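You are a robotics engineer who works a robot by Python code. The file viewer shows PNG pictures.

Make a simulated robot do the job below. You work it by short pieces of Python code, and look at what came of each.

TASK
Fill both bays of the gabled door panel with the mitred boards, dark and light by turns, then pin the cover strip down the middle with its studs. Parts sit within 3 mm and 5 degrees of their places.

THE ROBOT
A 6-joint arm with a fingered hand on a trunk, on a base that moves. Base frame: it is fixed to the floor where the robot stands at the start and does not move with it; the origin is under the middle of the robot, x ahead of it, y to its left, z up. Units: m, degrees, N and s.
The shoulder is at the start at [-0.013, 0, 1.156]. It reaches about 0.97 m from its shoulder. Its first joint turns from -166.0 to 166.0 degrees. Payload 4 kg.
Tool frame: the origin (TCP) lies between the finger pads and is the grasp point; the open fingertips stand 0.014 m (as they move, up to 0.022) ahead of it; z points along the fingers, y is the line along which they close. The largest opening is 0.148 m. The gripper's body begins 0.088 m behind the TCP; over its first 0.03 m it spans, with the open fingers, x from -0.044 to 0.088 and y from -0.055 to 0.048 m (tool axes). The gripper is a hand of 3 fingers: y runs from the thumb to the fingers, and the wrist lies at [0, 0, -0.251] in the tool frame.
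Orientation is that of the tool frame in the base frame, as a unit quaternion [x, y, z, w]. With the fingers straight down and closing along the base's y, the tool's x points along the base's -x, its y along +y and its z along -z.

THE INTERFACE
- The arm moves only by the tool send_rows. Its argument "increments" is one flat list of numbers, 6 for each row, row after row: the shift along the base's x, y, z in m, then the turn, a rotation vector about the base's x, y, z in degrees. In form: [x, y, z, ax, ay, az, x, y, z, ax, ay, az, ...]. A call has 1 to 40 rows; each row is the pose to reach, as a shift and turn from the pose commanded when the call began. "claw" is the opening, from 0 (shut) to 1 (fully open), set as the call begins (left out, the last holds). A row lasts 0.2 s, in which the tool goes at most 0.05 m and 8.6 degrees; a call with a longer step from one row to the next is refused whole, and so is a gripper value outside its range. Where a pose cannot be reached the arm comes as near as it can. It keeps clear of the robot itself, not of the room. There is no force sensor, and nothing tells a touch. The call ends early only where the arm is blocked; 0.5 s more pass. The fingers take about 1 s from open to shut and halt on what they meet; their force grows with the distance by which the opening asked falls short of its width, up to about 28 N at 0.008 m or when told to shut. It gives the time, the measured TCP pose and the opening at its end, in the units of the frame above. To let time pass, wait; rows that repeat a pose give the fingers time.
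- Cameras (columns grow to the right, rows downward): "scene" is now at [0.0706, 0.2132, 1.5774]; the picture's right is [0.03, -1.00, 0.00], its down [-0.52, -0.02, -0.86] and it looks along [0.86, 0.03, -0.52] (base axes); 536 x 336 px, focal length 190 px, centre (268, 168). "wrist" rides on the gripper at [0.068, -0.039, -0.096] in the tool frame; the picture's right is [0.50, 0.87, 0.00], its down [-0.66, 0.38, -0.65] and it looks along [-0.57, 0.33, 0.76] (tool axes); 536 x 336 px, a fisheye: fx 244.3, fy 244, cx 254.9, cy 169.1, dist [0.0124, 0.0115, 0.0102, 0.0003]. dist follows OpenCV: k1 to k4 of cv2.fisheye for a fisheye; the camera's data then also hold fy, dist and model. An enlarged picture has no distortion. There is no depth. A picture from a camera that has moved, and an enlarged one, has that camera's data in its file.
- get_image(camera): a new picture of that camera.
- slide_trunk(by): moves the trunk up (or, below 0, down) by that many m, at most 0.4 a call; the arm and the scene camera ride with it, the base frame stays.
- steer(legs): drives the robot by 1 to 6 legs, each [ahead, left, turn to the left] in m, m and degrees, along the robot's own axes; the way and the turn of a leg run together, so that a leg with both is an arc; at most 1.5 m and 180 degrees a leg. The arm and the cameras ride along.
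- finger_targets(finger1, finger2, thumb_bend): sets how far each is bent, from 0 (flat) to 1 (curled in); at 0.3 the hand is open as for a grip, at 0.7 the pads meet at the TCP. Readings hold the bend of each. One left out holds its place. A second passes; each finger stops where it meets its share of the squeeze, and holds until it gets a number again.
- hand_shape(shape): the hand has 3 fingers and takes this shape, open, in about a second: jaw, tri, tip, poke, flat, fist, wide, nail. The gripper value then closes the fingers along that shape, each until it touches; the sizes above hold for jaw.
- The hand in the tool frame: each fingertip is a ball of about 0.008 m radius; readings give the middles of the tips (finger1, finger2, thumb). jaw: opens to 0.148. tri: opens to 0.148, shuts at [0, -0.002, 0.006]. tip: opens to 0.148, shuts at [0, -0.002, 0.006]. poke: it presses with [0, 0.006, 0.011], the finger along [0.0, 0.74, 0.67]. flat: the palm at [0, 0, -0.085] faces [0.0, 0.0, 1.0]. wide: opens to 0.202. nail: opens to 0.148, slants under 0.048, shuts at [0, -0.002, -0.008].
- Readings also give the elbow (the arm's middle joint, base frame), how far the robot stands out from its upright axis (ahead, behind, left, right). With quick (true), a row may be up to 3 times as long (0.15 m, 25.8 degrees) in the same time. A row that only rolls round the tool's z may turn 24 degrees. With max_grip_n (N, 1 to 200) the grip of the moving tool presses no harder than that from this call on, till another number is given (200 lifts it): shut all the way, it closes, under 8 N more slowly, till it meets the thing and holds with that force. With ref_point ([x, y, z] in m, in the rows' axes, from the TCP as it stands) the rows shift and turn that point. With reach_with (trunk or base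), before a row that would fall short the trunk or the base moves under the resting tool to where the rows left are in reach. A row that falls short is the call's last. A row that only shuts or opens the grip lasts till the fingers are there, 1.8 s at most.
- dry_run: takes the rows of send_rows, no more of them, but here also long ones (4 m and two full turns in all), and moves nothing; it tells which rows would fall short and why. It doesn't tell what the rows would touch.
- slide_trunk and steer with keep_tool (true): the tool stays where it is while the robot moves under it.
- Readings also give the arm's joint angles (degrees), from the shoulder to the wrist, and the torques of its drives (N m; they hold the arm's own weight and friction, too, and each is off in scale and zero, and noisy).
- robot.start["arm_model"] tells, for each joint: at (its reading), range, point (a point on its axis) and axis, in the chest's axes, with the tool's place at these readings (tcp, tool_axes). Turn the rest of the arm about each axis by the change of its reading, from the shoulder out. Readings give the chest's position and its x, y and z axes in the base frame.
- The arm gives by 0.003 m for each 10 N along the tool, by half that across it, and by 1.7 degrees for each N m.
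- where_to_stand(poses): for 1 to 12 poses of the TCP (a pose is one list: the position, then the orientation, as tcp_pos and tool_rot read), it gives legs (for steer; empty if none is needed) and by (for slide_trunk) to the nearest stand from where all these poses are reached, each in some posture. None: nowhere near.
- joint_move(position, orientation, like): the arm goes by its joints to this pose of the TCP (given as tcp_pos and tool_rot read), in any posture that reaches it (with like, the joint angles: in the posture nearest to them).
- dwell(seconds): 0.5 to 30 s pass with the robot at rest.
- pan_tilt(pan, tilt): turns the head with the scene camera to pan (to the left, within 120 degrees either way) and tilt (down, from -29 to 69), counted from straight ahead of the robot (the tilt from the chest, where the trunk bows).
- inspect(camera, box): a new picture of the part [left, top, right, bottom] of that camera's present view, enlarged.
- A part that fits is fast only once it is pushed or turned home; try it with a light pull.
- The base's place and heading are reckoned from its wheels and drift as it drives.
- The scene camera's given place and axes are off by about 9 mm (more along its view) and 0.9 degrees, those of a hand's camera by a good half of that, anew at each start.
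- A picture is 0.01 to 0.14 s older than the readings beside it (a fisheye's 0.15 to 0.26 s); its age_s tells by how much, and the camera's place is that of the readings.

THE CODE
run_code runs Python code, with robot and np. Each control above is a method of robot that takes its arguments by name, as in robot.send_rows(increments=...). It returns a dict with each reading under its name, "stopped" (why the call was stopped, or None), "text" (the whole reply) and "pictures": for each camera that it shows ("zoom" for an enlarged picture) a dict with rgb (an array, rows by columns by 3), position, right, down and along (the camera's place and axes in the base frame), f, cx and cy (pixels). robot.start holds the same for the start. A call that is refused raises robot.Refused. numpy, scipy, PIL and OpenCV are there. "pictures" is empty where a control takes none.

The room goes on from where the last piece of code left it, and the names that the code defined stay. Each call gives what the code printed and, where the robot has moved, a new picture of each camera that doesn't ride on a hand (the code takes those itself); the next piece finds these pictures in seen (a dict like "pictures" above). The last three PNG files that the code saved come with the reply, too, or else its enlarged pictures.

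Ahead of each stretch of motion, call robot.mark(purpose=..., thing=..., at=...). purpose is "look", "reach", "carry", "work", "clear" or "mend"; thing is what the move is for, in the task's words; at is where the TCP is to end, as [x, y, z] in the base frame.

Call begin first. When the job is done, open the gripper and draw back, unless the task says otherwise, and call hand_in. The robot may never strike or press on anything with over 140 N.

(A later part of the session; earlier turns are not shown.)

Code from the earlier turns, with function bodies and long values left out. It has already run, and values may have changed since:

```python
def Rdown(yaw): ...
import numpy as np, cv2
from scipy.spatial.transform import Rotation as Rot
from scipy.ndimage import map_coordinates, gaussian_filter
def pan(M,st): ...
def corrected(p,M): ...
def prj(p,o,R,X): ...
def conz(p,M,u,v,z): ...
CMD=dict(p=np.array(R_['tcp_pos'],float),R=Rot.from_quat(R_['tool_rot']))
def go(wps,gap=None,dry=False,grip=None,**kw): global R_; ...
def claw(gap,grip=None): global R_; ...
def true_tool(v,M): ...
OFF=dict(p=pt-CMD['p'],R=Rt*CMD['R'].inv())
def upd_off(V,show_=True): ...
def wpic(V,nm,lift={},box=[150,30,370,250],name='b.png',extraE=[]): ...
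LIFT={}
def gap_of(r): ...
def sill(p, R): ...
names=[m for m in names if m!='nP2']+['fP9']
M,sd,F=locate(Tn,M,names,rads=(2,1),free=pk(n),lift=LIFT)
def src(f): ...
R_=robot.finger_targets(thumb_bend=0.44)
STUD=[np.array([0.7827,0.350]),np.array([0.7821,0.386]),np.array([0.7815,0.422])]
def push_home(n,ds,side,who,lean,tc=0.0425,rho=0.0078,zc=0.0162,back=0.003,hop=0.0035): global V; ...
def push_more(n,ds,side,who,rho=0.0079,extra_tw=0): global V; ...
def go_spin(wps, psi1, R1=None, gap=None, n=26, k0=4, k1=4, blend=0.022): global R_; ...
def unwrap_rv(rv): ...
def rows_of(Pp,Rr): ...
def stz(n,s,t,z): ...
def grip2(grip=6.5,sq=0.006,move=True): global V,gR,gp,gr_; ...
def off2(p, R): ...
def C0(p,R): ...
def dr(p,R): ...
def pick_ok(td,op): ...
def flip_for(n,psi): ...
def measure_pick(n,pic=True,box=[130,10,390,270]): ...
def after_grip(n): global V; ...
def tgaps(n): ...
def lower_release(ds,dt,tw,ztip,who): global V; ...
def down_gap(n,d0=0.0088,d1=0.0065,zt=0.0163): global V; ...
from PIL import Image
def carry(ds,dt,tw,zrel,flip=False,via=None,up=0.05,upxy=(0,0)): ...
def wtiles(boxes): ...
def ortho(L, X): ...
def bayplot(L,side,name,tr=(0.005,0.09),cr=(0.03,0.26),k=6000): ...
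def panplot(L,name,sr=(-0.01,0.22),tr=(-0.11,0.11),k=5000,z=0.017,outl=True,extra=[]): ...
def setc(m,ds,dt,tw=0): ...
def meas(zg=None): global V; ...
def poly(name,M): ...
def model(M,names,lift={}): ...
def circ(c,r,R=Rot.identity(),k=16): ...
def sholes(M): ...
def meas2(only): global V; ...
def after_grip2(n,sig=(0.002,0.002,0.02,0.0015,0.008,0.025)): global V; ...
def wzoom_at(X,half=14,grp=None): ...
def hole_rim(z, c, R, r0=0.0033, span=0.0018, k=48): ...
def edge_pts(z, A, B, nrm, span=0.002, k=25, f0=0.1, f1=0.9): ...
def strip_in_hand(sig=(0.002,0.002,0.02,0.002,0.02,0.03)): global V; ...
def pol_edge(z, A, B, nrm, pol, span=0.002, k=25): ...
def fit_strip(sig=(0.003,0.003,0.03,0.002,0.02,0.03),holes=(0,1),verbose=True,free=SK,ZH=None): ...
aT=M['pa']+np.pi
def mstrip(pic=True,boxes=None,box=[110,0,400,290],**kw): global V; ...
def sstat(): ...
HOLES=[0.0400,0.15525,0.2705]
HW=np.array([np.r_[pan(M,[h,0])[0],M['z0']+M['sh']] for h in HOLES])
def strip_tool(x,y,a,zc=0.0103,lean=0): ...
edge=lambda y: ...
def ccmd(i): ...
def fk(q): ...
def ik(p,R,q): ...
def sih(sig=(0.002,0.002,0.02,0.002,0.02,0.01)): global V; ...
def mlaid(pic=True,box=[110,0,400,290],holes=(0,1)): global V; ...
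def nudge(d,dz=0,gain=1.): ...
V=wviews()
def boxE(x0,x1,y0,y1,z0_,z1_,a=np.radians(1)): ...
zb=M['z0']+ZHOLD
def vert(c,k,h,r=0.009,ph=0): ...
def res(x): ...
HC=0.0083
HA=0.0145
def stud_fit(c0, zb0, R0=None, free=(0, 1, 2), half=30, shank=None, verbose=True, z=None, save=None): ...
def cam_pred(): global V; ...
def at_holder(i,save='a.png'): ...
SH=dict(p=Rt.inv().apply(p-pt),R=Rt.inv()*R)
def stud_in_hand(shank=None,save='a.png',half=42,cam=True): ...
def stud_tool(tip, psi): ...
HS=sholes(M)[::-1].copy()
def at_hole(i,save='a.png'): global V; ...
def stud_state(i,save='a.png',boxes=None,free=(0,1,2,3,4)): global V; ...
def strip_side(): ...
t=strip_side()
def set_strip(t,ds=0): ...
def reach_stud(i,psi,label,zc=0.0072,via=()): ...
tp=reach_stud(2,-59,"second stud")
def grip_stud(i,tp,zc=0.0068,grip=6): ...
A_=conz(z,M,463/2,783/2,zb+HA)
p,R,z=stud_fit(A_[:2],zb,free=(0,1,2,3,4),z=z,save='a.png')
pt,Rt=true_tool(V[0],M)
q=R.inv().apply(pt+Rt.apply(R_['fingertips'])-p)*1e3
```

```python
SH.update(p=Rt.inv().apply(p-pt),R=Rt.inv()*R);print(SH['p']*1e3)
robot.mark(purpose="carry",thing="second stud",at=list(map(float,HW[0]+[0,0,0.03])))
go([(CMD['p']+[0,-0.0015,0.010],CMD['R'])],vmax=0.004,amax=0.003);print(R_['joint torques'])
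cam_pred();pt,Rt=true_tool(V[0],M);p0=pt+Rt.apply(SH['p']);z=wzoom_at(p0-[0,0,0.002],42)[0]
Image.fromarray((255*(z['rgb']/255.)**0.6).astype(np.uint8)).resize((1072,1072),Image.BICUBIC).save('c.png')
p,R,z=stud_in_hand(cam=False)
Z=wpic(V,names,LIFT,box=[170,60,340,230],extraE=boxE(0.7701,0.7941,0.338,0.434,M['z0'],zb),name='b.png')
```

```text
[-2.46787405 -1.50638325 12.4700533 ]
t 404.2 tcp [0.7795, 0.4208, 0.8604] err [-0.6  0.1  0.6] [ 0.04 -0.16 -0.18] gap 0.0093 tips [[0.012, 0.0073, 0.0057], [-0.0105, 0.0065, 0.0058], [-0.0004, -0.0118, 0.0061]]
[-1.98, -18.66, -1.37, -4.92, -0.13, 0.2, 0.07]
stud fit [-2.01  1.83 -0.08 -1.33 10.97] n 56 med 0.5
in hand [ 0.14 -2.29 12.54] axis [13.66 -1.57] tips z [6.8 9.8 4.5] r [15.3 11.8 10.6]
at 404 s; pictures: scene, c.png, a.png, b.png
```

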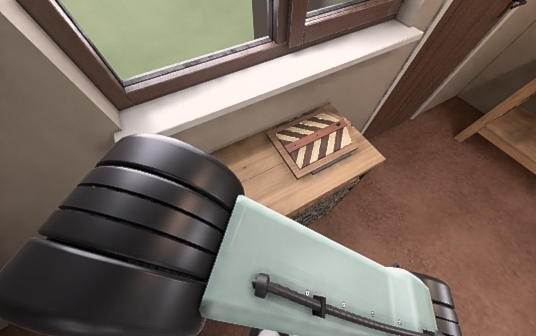

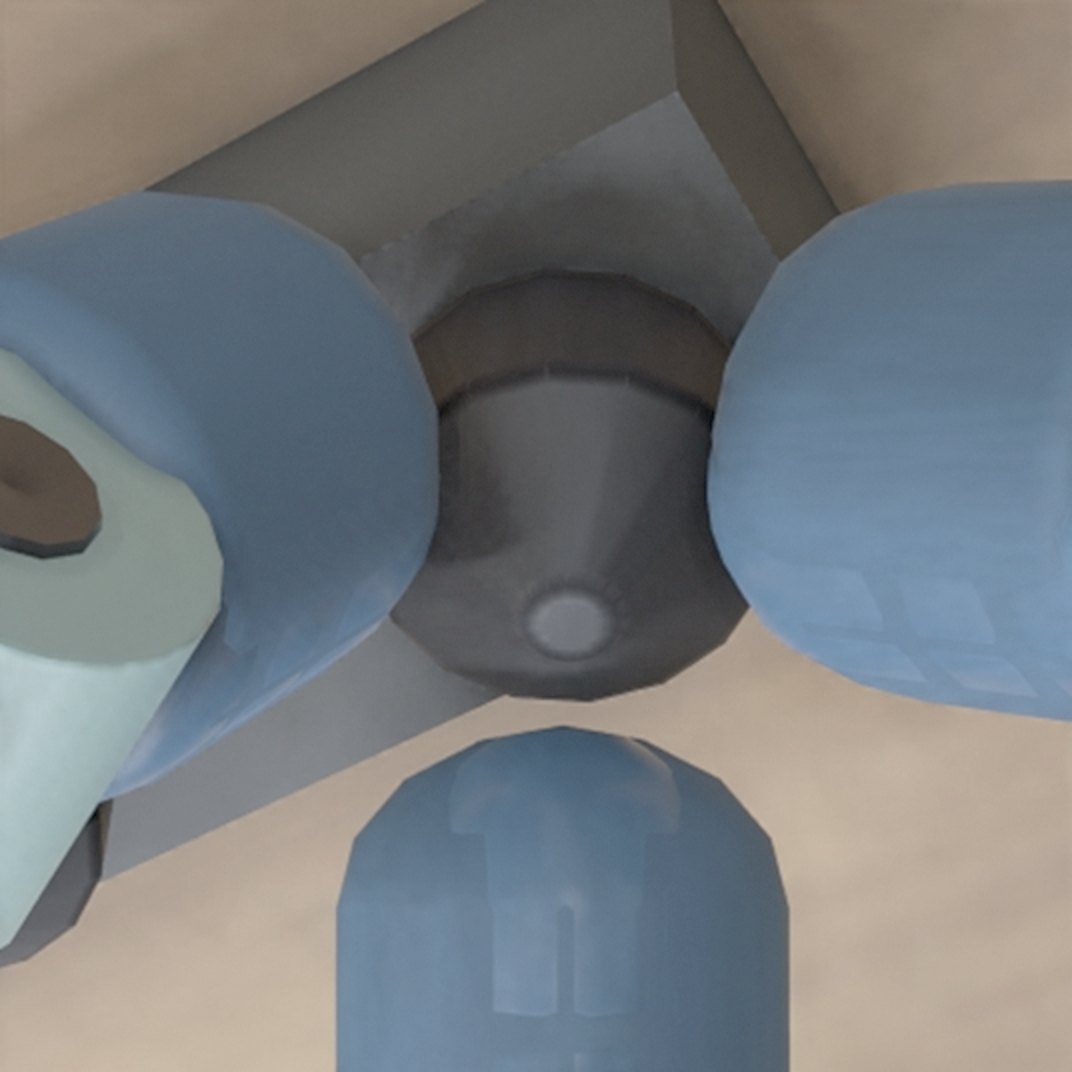

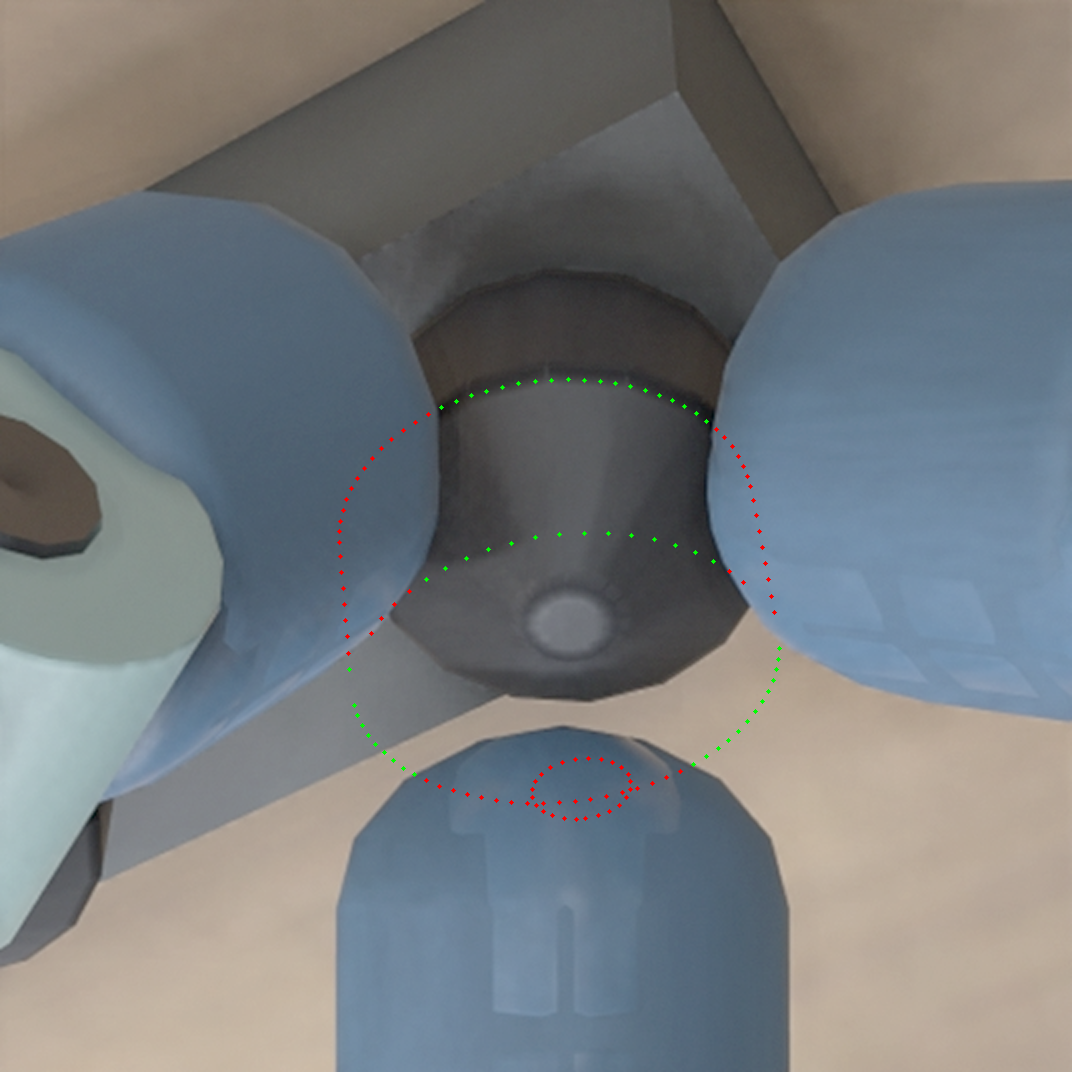

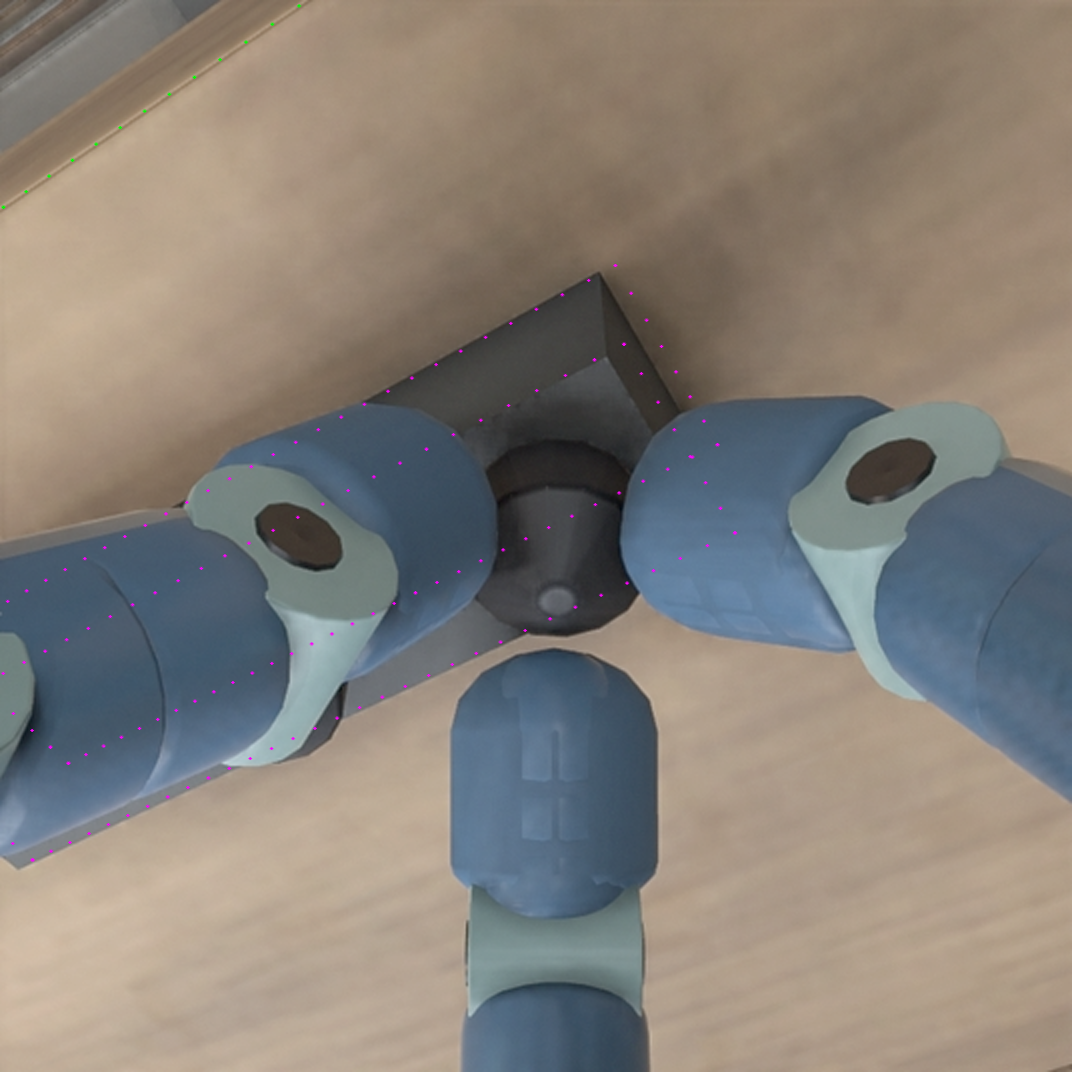

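```python
def stud_init(z,c0,zb0,rng=0.005):
    # coarse search for the stud's outline, upright, in the plane zb0
    o,Rc=corrected(z,M);L=gaussian_filter(np.log(z['rgb'].astype(float)+12),(1.5,1.5,0));G=np.sqrt(sum(np.gradient(L[...,c],axis=a)**2 for c in range(3) for a in(0,1)));G=gaussian_filter(np.minimum(G,0.05),1.5)
    az=np.arctan2(o[1]-c0[1],o[0]-c0[0]);P_=[]
    for r,h,a0,a1,k in((0.00888,HC,92,268,30),(0.00888,0.0003,-70,70,30),(0.0087,HC,-60,60,20),(0.002,HA,-180,170,20)):
        a=az+np.radians(np.linspace(a0,a1,k));P_.append(np.c_[r*np.cos(a),r*np.sin(a),np.full(k,h)])
    P_=np.vstack(P_);d=np.arange(-rng,rng,0.00015);D=np.array([(x,y,0) for x in d for y in d]);uv=prj(z,o,Rc,(np.r_[c0,zb0]+D[:,None]+P_[None]).reshape(-1,3))
    s=map_coordinates(G,[uv[:,1]-.5,uv[:,0]-.5],order=1,mode='constant').reshape(len(D),-1).mean(1);return np.array(c0)+D[s.argmax(),:2]
def at_holder(i,save='a.png'):
    g=cam_pred();z=wzoom_at(np.r_[STUD[i],zb+0.004],34)[0];p,R,z=stud_fit(stud_init(z,STUD[i],zb),zb,save=save,z=z);d=np.r_[STUD[i],zb]-p
    for k in range(3):M[g+'.t%d'%k]+=d[k]
    pt,Rt=upd_off(V);tp=pt+Rt.apply(R_['fingertips'])-np.r_[STUD[i],zb];print('tips rel stud',(tp*1e3).round(1).tolist(),'centre',(tp.mean(0)*1e3).round(1),'tcp',((pt-np.r_[STUD[i],zb+0.0058])*1e3).round(1));return pt-np.r_[STUD[i],zb+0.0058]
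e=at_holder(2)
robot.mark(purpose="mend",thing="second stud",at=list(map(float,np.r_[STUD[2],zb+0.013])))
claw(gap_of(0.0225))
d=-e+[0,0,0.0074];go([(CMD['p']+d*[1,1,0.3],CMD['R']),(CMD['p']+d,CMD['R'])],vmax=0.005,amax=0.004,blend=0.002)
e=at_holder(2)
```

```text
stud fit [-0.43  0.27  0.61  0.    0.  ] n 91 med 0.46
true [0.7813 0.4231 0.8602] off [1.2 2.4 0.4] [ 0.11 -0.25 -0.17]
tips rel stud [[-0.0, 15.2, 16.7], [10.8, -4.6, 16.6], [-10.1, -5.3, 16.2]] centre [ 0.2  1.8 16.5] tcp [-0.2  1.1 16.6]
t 405.1 tcp [0.7796, 0.4209, 0.8603] err [-0.5  0.2  0.5] [ 0.04 -0.16 -0.18] gap 0.0302 tips [[0.0199, 0.0108, 0.0049], [-0.0199, 0.0115, 0.0064], [0.0008, -0.024, 0.0061]]
t 406.2 tcp [0.7802, 0.4208, 0.8508] err [-0.1  1.2  0.2] [ 0.04 -0.16 -0.18] gap 0.0301 tips [[0.0199, 0.0108, 0.0049], [-0.0199, 0.0115, 0.0064], [0.0008, -0.024, 0.0061]]
stud fit [ 0.52 -0.21 -0.81  0.    0.  ] n 140 med 0.39
true [0.7815 0.422  0.8518] off [1.2 2.4 1.2] [-0.01 -0.19 -0.15]
tips rel stud [[-0.9, 22.6, 9.1], [20.1, -11.2, 7.7], [-21.0, -11.7, 7.8]] centre [-0.6 -0.1  8.2] tcp [-0.  -0.   8.2]
at 406 s; pictures: scene, a.png
```

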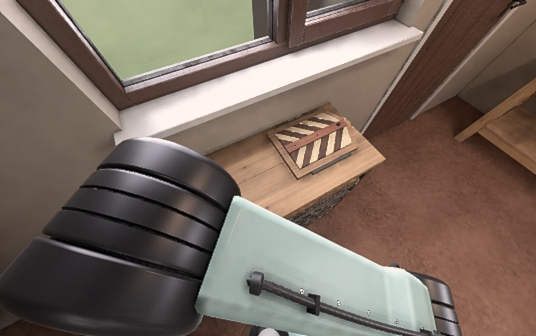

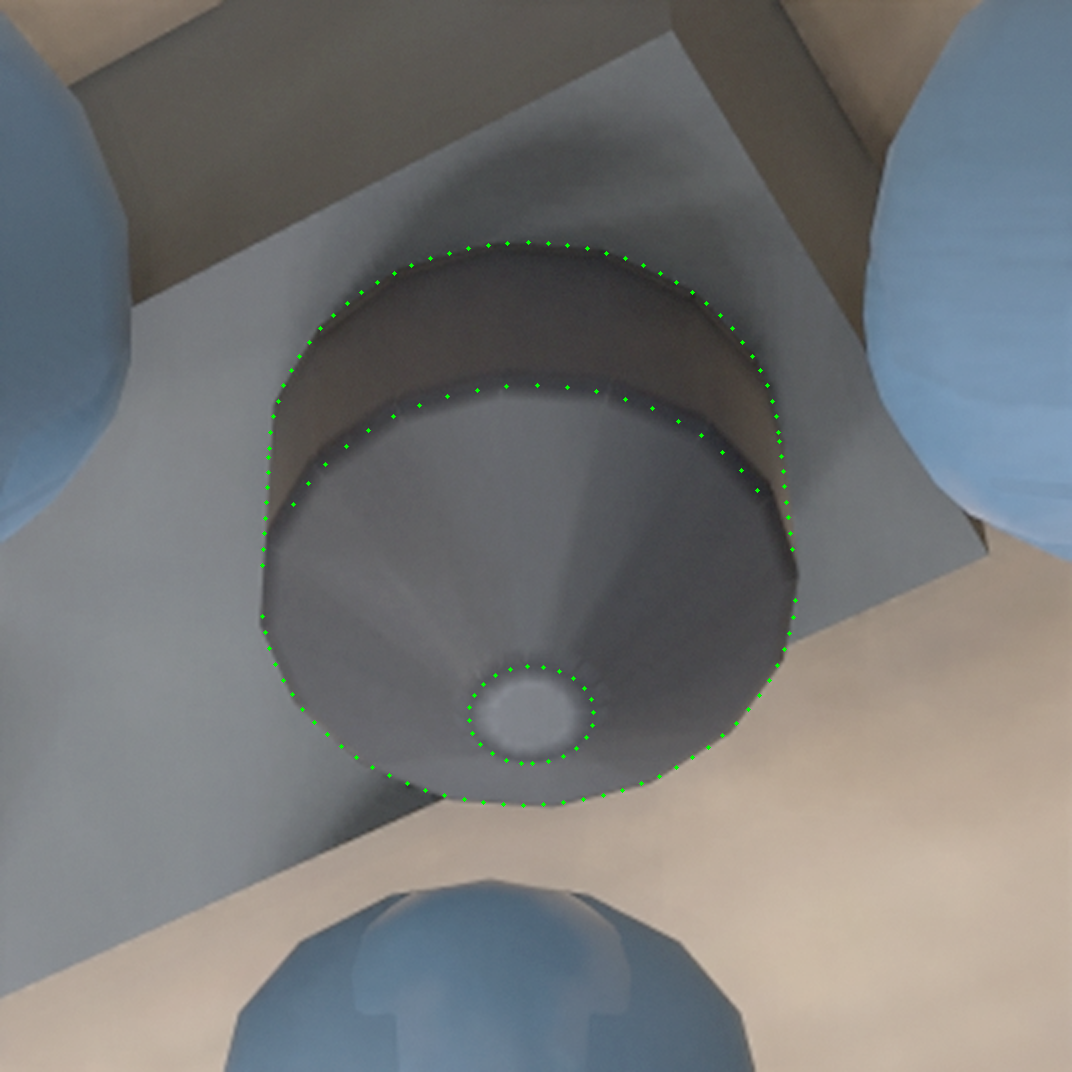

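```python
def grip_stud(i,d,grip=6):
    if np.linalg.norm(d)>0: go([(CMD['p']+d,CMD['R'])],gap=gap_of(0.011),grip=grip,vmax=0.003,amax=0.004)
    claw(gap_of(0.011),grip=grip);print(R_['joint torques'])
    g=cam_pred();z=wzoom_at(np.r_[STUD[i],zb+0.004],36)[0];p,R,z=stud_fit(stud_init(z,STUD[i],zb),zb,free=(0,1,2,3,4),z=z,save='a.png');pt,Rt=true_tool(V[0],M);q=R.inv().apply(pt+Rt.apply(R_['fingertips'])-p)*1e3
    print('tips z',q[:,2].round(1),'r',np.hypot(*q[:,:2].T).round(1),'stud moved',((p-np.r_[STUD[i],zb])*1e3).round(1));SH.update(p=Rt.inv().apply(p-pt),R=Rt.inv()*R);return q
q=grip_stud(2,np.array([0,0,-0.0009]))
```

```text
t 407.3 tcp [0.7804, 0.4211, 0.8504] err [0.1 1.5 0.7] [ 0.04 -0.16 -0.18] gap 0.0178 tips [[0.0134, 0.008, 0.0049], [-0.0144, 0.0084, 0.0064], [-0.0004, -0.016, 0.005]]
t 407.7 tcp [0.7803, 0.421, 0.8507] err [0.  1.4 1. ] [ 0.04 -0.16 -0.18] gap 0.0167 tips [[0.0134, 0.008, 0.0049], [-0.0144, 0.0084, 0.0064], [-0.0004, -0.0162, 0.0051]]
[-1.84, -17.44, -1.24, -3.54, -0.22, 0.25, 0.2]
stud fit [ 0.44  0.25 -0.91  5.18  1.22] n 82 med 0.38
tips z [7.6 8.6 9.2] r [17.4 14.7 16.5] stud moved [ 1.1 -1.  -0.9]
at 408 s; pictures: scene, a.png
```

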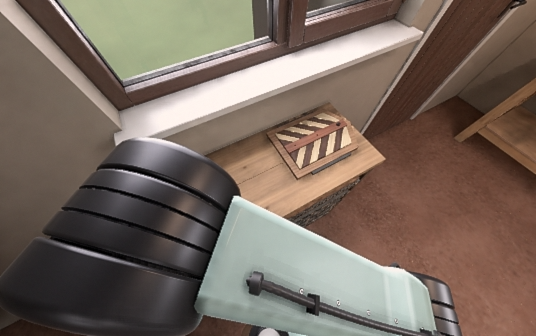

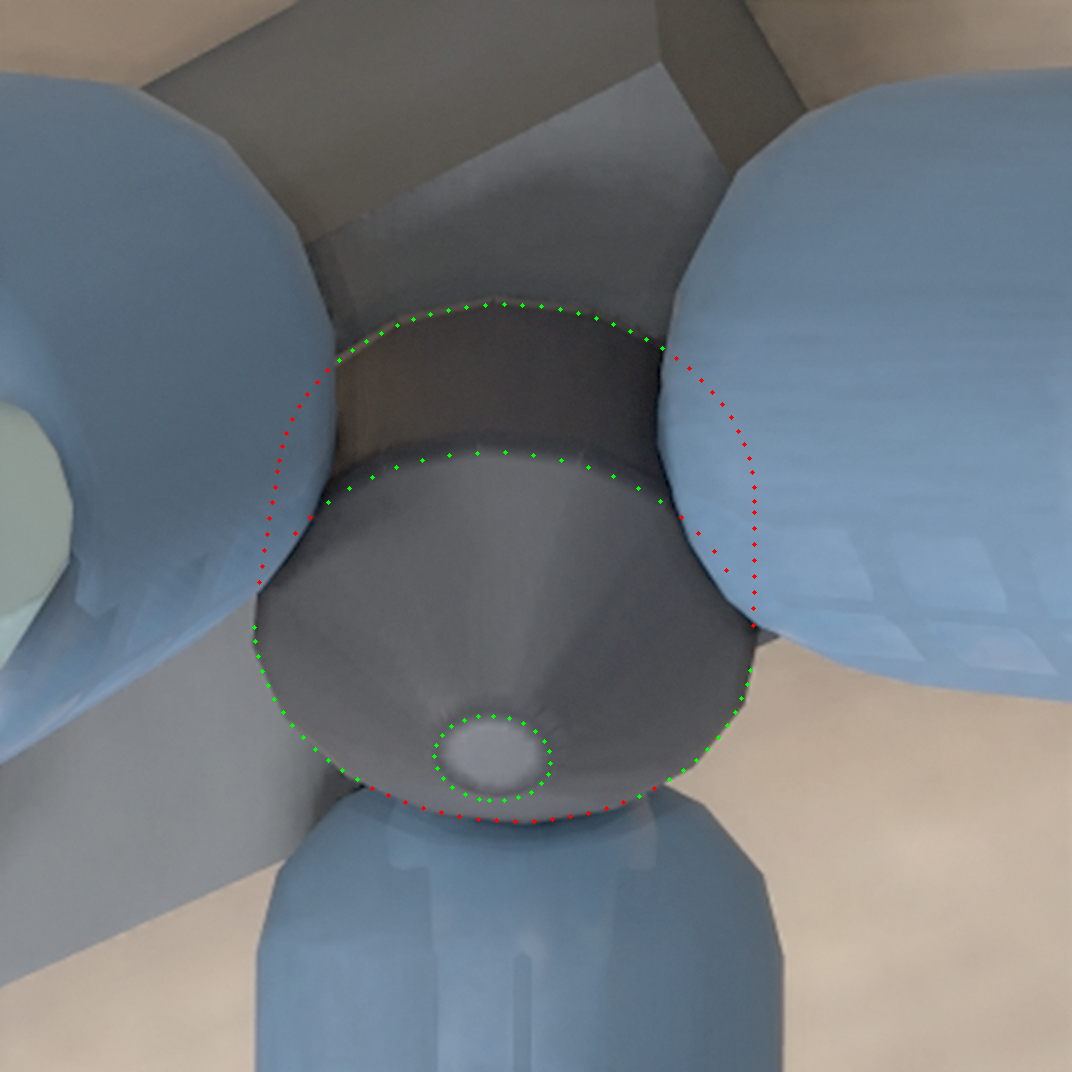

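```python
robot.mark(purpose="carry",thing="second stud",at=list(map(float,HW[0]+[0,0,0.03])))
go([(CMD['p']+[0,0,0.014],CMD['R'])],vmax=0.006,amax=0.003);print(R_['joint torques'])
p,R,z=stud_in_hand();print('lifted',(p[2]-zb)*1e3)
```

```text
t 409.2 tcp [0.7808, 0.4193, 0.8657] err [ 0.5 -0.3  2. ] [ 0.04 -0.16 -0.18] gap 0.0179 tips [[0.0124, 0.0071, 0.0043], [-0.0131, 0.0093, 0.0049], [-0.0001, -0.0144, 0.0054]]
[-2.43, -19.51, -1.54, -5.31, -0.18, 0.14, 0.16]
stud fit [-0.52 -0.53  0.3   1.06  0.75] n 74 med 0.31
in hand [-1.58 -0.25 13.72] axis [ 1.99 -6.12] tips z [7.6 9.8 8.4] r [16.7 14.3 14.2]
lifted 13.391257946722913
at 409 s; pictures: scene, a.png
```

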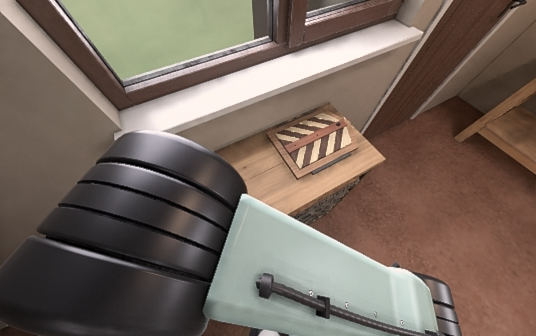

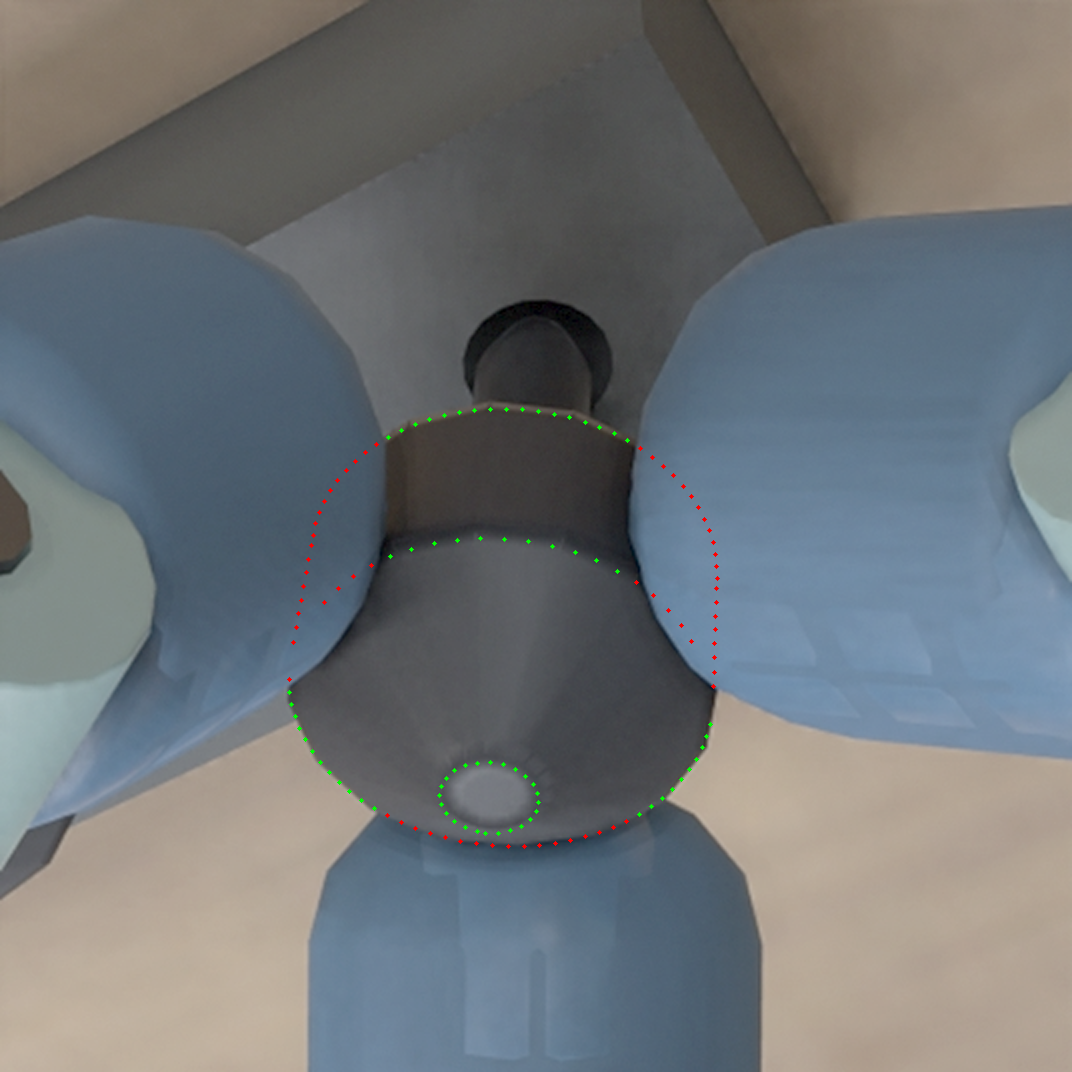

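```python
ph,Rh=stud_tool(HS[0]+[0,0,0.005],-59);print(ph,sill(ph,Rh),Rh.apply([0,0,-1]))
w=[(CMD['p']+[0.002,0,0.028],CMD['R']),C0(ph+[-0.012,0.03,0.014],Rh),C0(ph,Rh)]
go(w,vmax=0.042,amax=0.014,blend=0.014)
p,R,z,tip=at_hole(0)
def hole_seen(i,z):
    c,r,e=hole_rim(z,HS[i],Rot.identity(),r0=0.0034);print('hole seen rel model',((c-HS[i])*1e3).round(2),round(r*1e3,2),round(e,2));return c
Z=wpic(V,names,LIFT,box=[200,60,310,170],extraE=sum([circ(c,0.0034) for c in HS],[]),name='b.png')
```

```text
[ 0.97051241 -0.13048311  0.89256801] [0.119, 0.12] [-0.03795397  0.10874321  0.99334506]
t 413.3 tcp [0.9712, -0.1311, 0.8906] err [ 0.9  0.4 -0.4] [ 0.03  0.02 -0.19] gap 0.0173 tips [[0.0109, 0.0064, 0.0059], [-0.0131, 0.0093, 0.0049], [-0.0001, -0.0144, 0.0054]]
camfit pts 934 score 0.514 -> 0.73 [-1.09  0.26  0.47  0.26  0.03  0.08]
true [ 0.9717 -0.1304  0.8904] off [ 1.4  1.1 -0.6] [ 0.23  0.15 -0.17]
stud fit [ 0.69  0.16  0.18 -0.8  -1.16] n 71 med 0.3
in hand [-1.81  0.41 13.55] axis [-1.01  0.57] tips z [6.3 9.3 8.5] r [14.7 13.9 14.7]
point rel strip hole (model) [2.13 0.15 2.96]
at 413 s; pictures: scene, a.png, b.png
```

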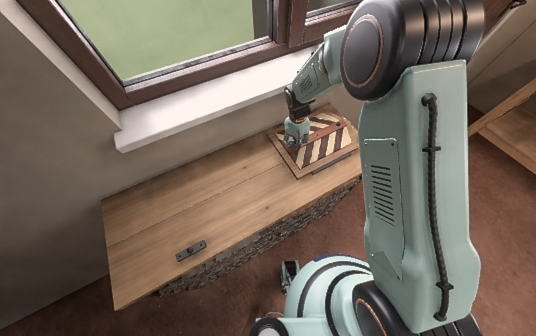

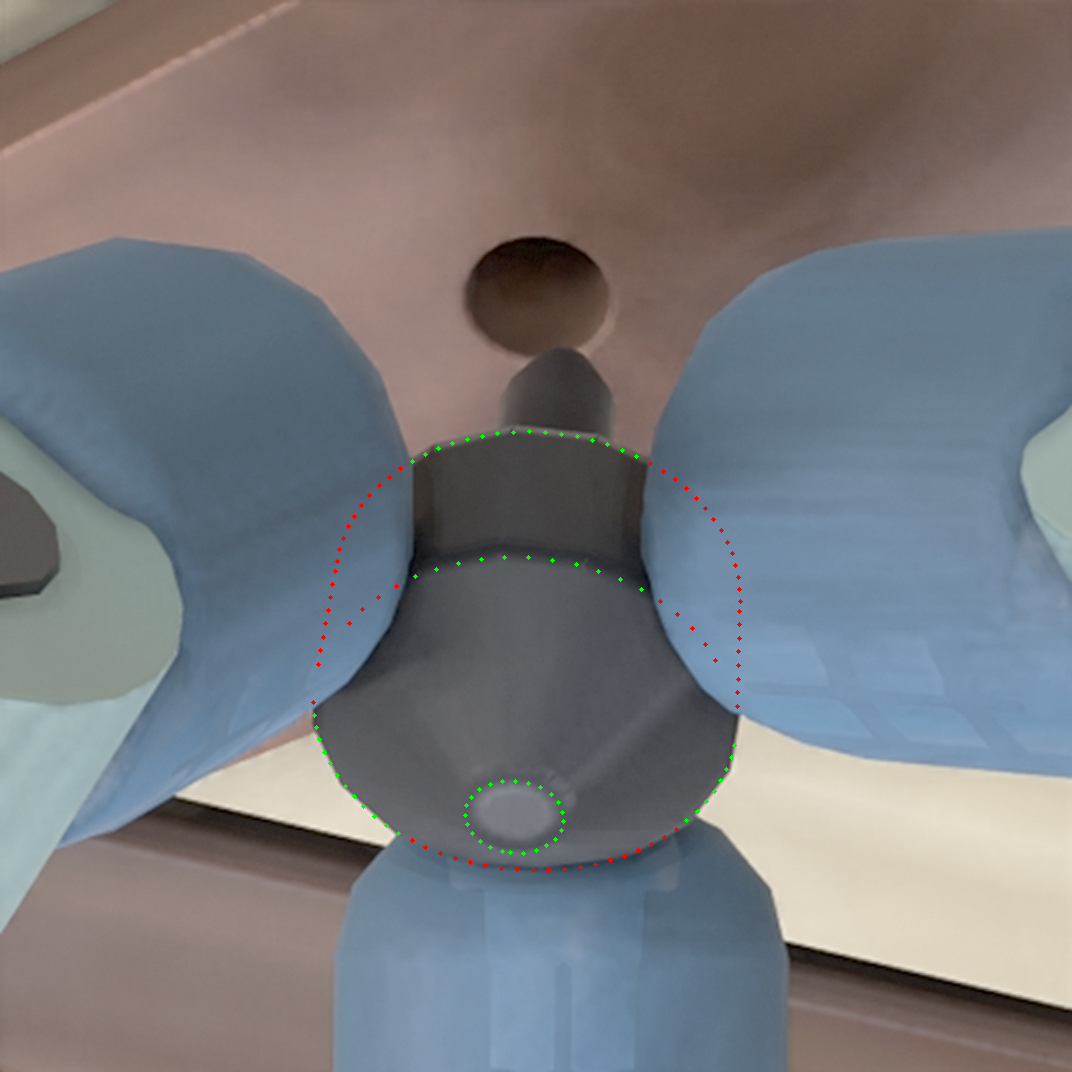

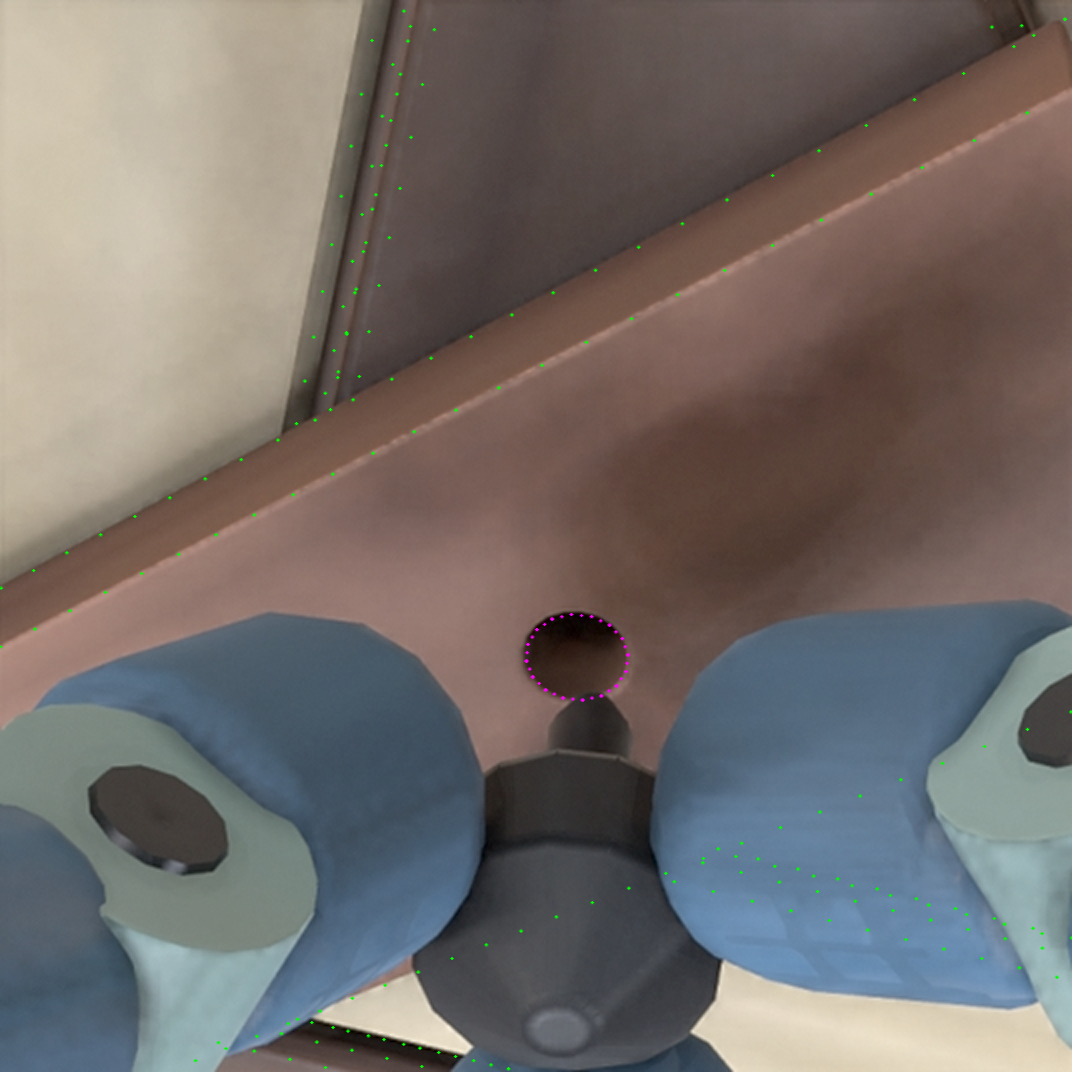

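```python
robot.mark(purpose="work",thing="second stud, into the foot hole",at=list(map(float,ph-[0,0,0.02])))
d1=np.r_[HS[0][:2]*0.5+HW[0][:2]*0.5,HS[0][2]]-tip;d2=np.r_[HW[0][:2],HS[0][2]-0.0075]-tip;print(d1,d2)
go([(CMD['p']+d1*[1,1,0.4],CMD['R']),(CMD['p']+d1-[0,0,0.002],CMD['R']),(CMD['p']+d2,CMD['R'])],vmax=0.004,amax=0.003,blend=0.001);print(R_['joint torques'])
p,R,z,tip=at_hole(0);print('rel stile hole',((tip-HW[0])*1e3).round(2))
```

```text
[-0.00139546 -0.00023786 -0.00296425] [-0.00065703 -0.00032423 -0.01046425]
t 414.5 tcp [0.9698, -0.1298, 0.8806] err [0.2 2.  0.1] [ 0.03  0.02 -0.19] gap 0.0165 tips [[0.0114, 0.0072, 0.0043], [-0.0127, 0.009, 0.0055], [0.0005, -0.0145, 0.0047]]
[0.13, -19.19, -1.59, -4.86, -0.12, 0.08, 0.06]
camfit pts 956 score 0.364 -> 0.746 [ 1.41  0.73  1.14  0.2   0.01 -0.07]
true [ 0.9714 -0.1302  0.8824] off [1.7 1.5 1.9] [ 0.14  0.19 -0.26]
stud fit [-0.62  0.32  0.53  1.08  2.45] n 72 med 0.32
in hand [-1.28  0.03 12.97] axis [ 1.48 -0.42] tips z [6.9 8.8 8.1] r [15.5 13.7 14.8]
point rel strip hole (model) [ 0.42  0.87 -4.51]
rel stile hole [-1.06  1.04  4.93]
at 415 s; pictures: scene, a.png
```

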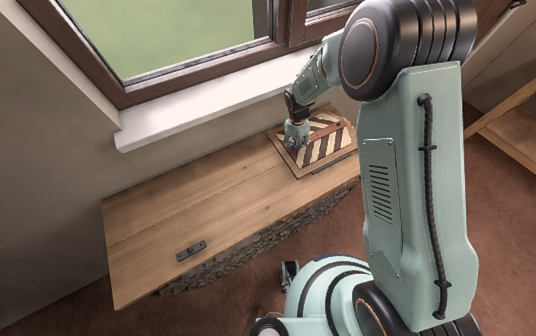

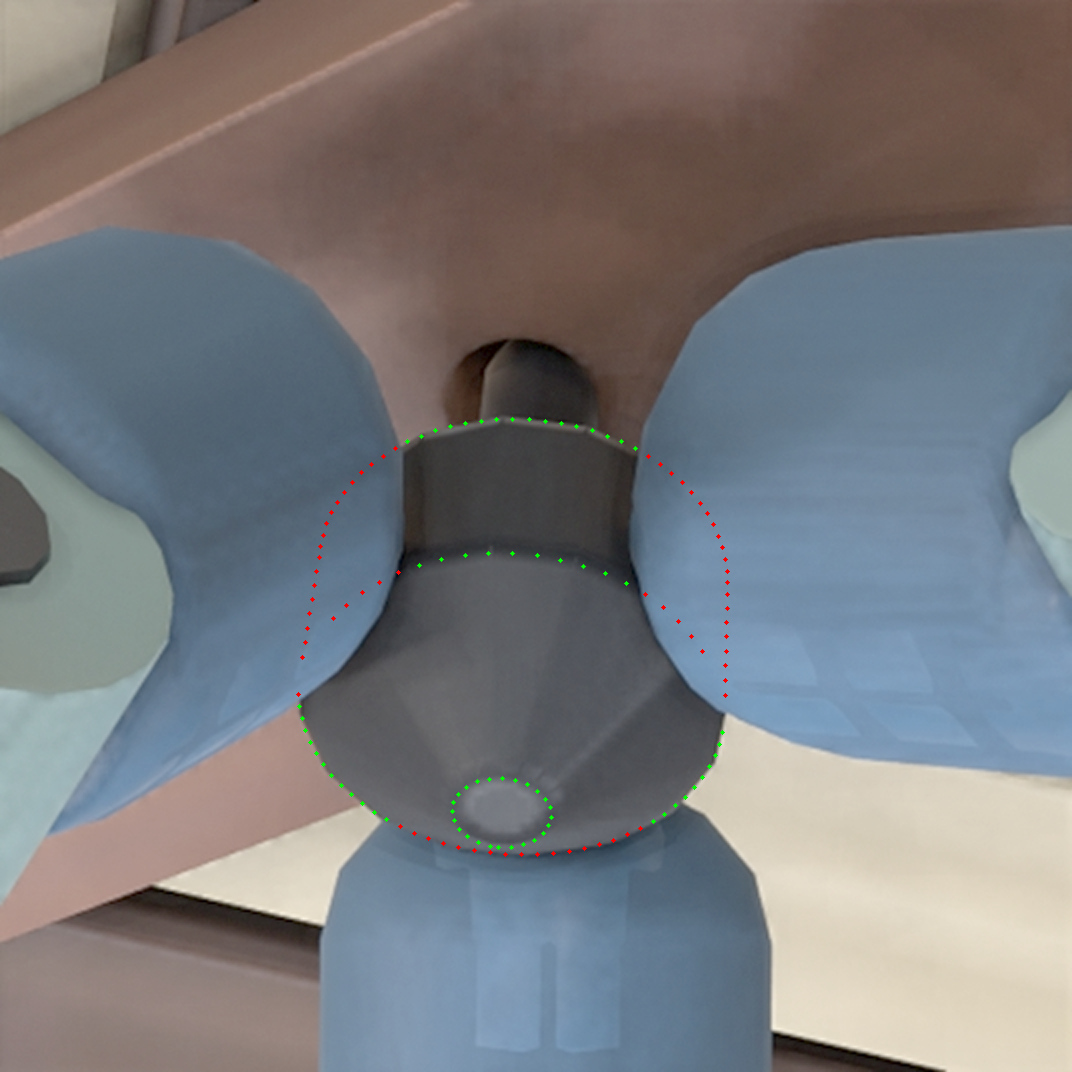

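```python
tgt=CMD['p']+[0.001,-0.001,-0.006]
robot.mark(purpose="work",thing="second stud into the strip's foot hole",at=list(map(float,tgt)))
print(R_['joint torques'])
go([(CMD['p']+[0.001,-0.001,-0.002],CMD['R']),(tgt,CMD['R'])],vmax=0.003,amax=0.004,blend=0.001);print(R_['joint torques'])
p,R,z,tip=at_hole(0);print('rel stile hole',((tip-HW[0])*1e3).round(2))
```

```text
[0.13, -19.19, -1.59, -4.86, -0.12, 0.08, 0.06]
t 415.6 tcp [0.9708, -0.1316, 0.8761] err [0.2 1.2 1.6] [ 0.03  0.02 -0.19] gap 0.0171 tips [[0.0114, 0.0072, 0.0043], [-0.0132, 0.0089, 0.0046], [0.0005, -0.0145, 0.0047]]
[-0.54, -19.49, -1.21, -5.08, -0.23, -0.04, 0.12]
camfit pts 908 score 0.62 -> 0.756 [ 0.51 -0.43  0.53  0.12  0.05  0.13]
true [ 0.9712 -0.1318  0.8755] off [0.6 1.  1. ] [ 0.23  0.09 -0.17]
stud fit [ 0.93 -0.49 -0.67 -0.74 -1.62] n 71 med 0.34
in hand [-2.1   0.59 13.72] axis [-0.24  0.24] tips z [ 7.8 10.   9.1] r [15.9 13.2 15.3]
point rel strip hole (model) [  1.72  -1.31 -12.04]
rel stile hole [ 0.24 -1.13 -2.59]
at 416 s; pictures: scene, a.png
```

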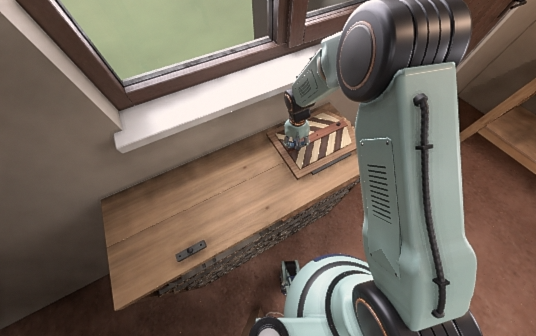

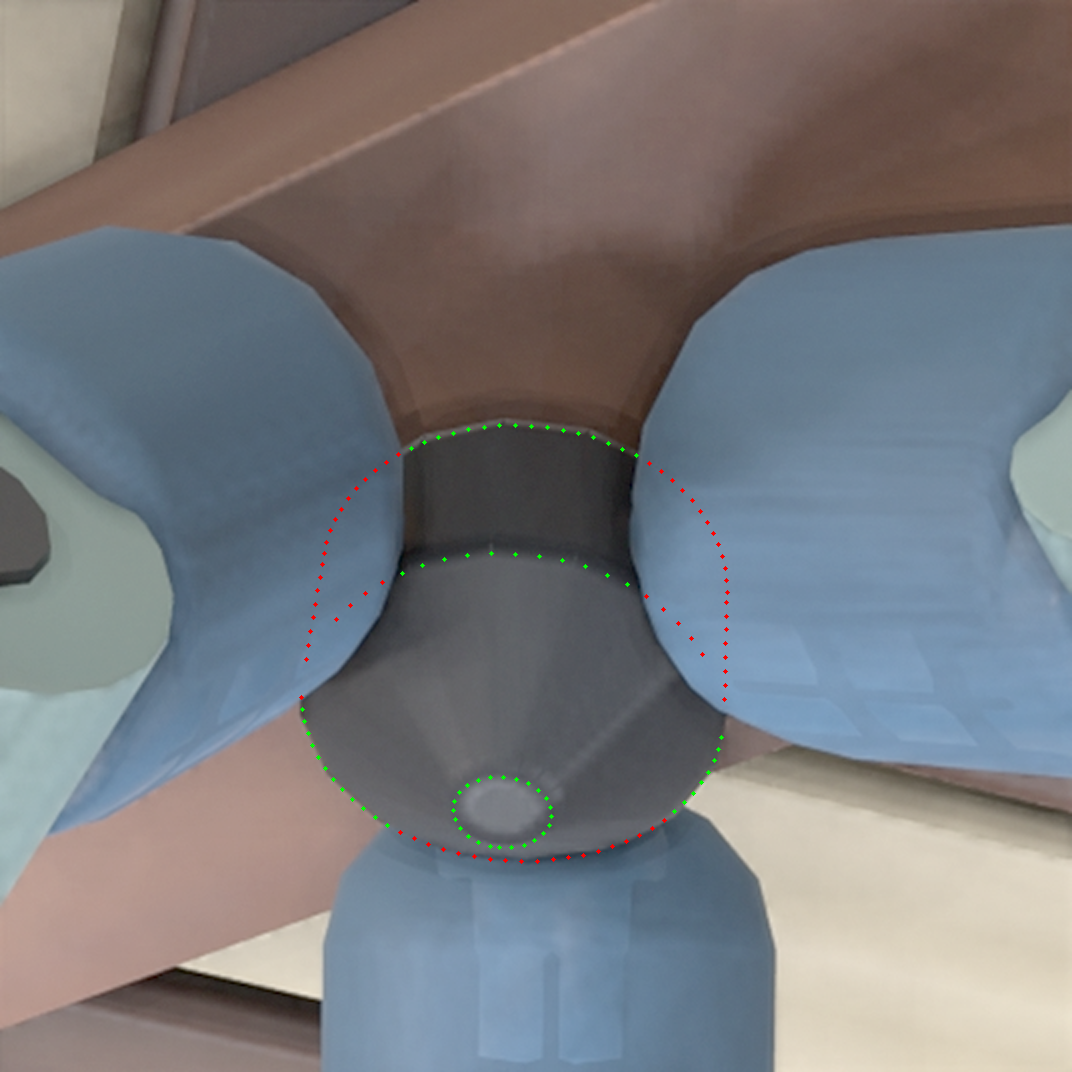

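```python
go([(CMD['p']+[-0.0001,0.0005,-0.0038],CMD['R'])],vmax=0.002,amax=0.004);print(R_['joint torques'])
p,R,z,tip=at_hole(0);print('rel stile hole',((tip-HW[0])*1e3).round(2))
```

```text
t 416.5 tcp [0.9716, -0.1309, 0.8711] err [1.1 1.4 0.4] [ 0.03  0.02 -0.19] gap 0.0177 tips [[0.0114, 0.0072, 0.0043], [-0.0132, 0.0089, 0.0046], [0.0005, -0.0145, 0.0047]]
[-0.32, -18.33, -0.91, -4.66, -0.19, -0.01, 0.11]
camfit pts 833 score 0.55 -> 0.77 [-0.71 -0.4   0.55  0.16  0.08  0.05]
true [ 0.9712 -0.1315  0.8729] off [0.7 0.8 2.2] [ 0.22  0.06 -0.14]
stud fit [-0.81  0.68  1.06  1.18  0.2 ] n 71 med 0.3
in hand [-1.22  0.22 12.57] axis [-0.07 -0.93] tips z [6.4 9.1 8.1] r [15.3 14.1 14.7]
point rel strip hole (model) [  0.91  -0.04 -13.62]
rel stile hole [-0.57  0.14 -4.18]
at 417 s; pictures: scene, a.png
```

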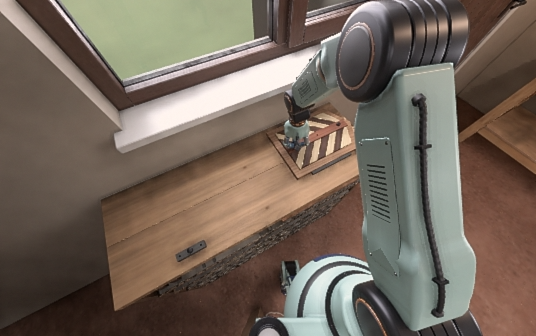

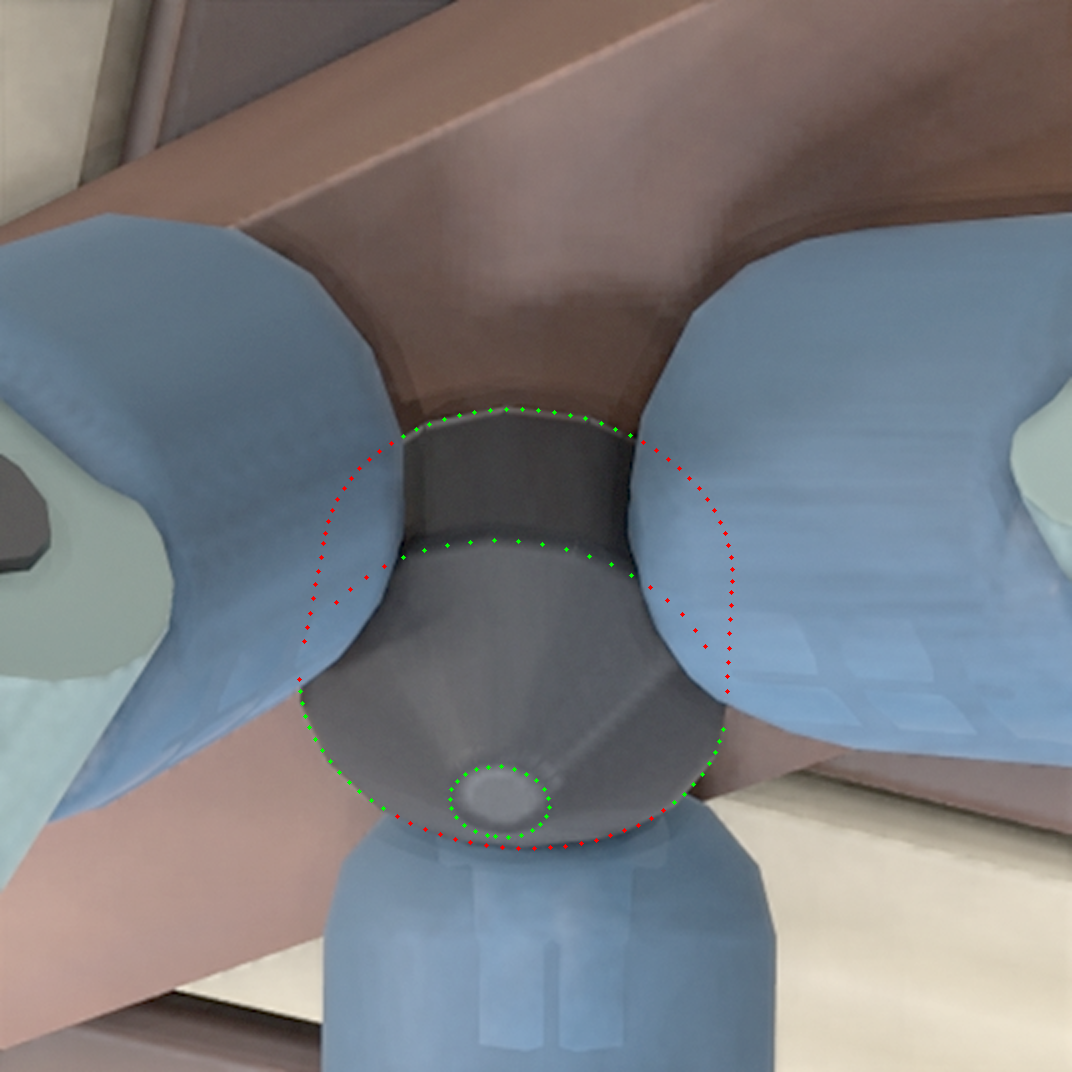

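```python
robot.mark(purpose="clear",thing="second stud",at=list(map(float,CMD['p'])))
claw(gap_of(0.0235));print(R_['joint torques'])
p,R,z=stud_state(0);t=strip_side()
```

```text
t 417.8 tcp [0.9708, -0.1312, 0.8736] err [0.3 1.1 2.9] [ 0.13 -0.03 -0.19] gap 0.0338 tips [[0.0207, 0.0113, 0.0035], [-0.0199, 0.0116, 0.0057], [0.0002, -0.0239, 0.006]]
[-1.4, -17.29, -1.41, -3.46, 0.19, 0.34, 0.1]
camfit pts 879 score 0.599 -> 0.766 [ 0.08 -0.52 -0.79  0.19 -0.    0.06]
true [ 0.9713 -0.1321  0.8734] off [0.7 0.2 2.7] [ 0.25  0.04 -0.15]
stud fit [-0.24 -0.17  0.85  0.25  0.53] n 140 med 0.32
stud 0 rel hole [-0.24 -0.17  1.85] height if on the hole axis 1.72
strip t at holes [-0.54 -0.7  -0.86] n 30 med 0.19
at 418 s; pictures: scene, a.png
```

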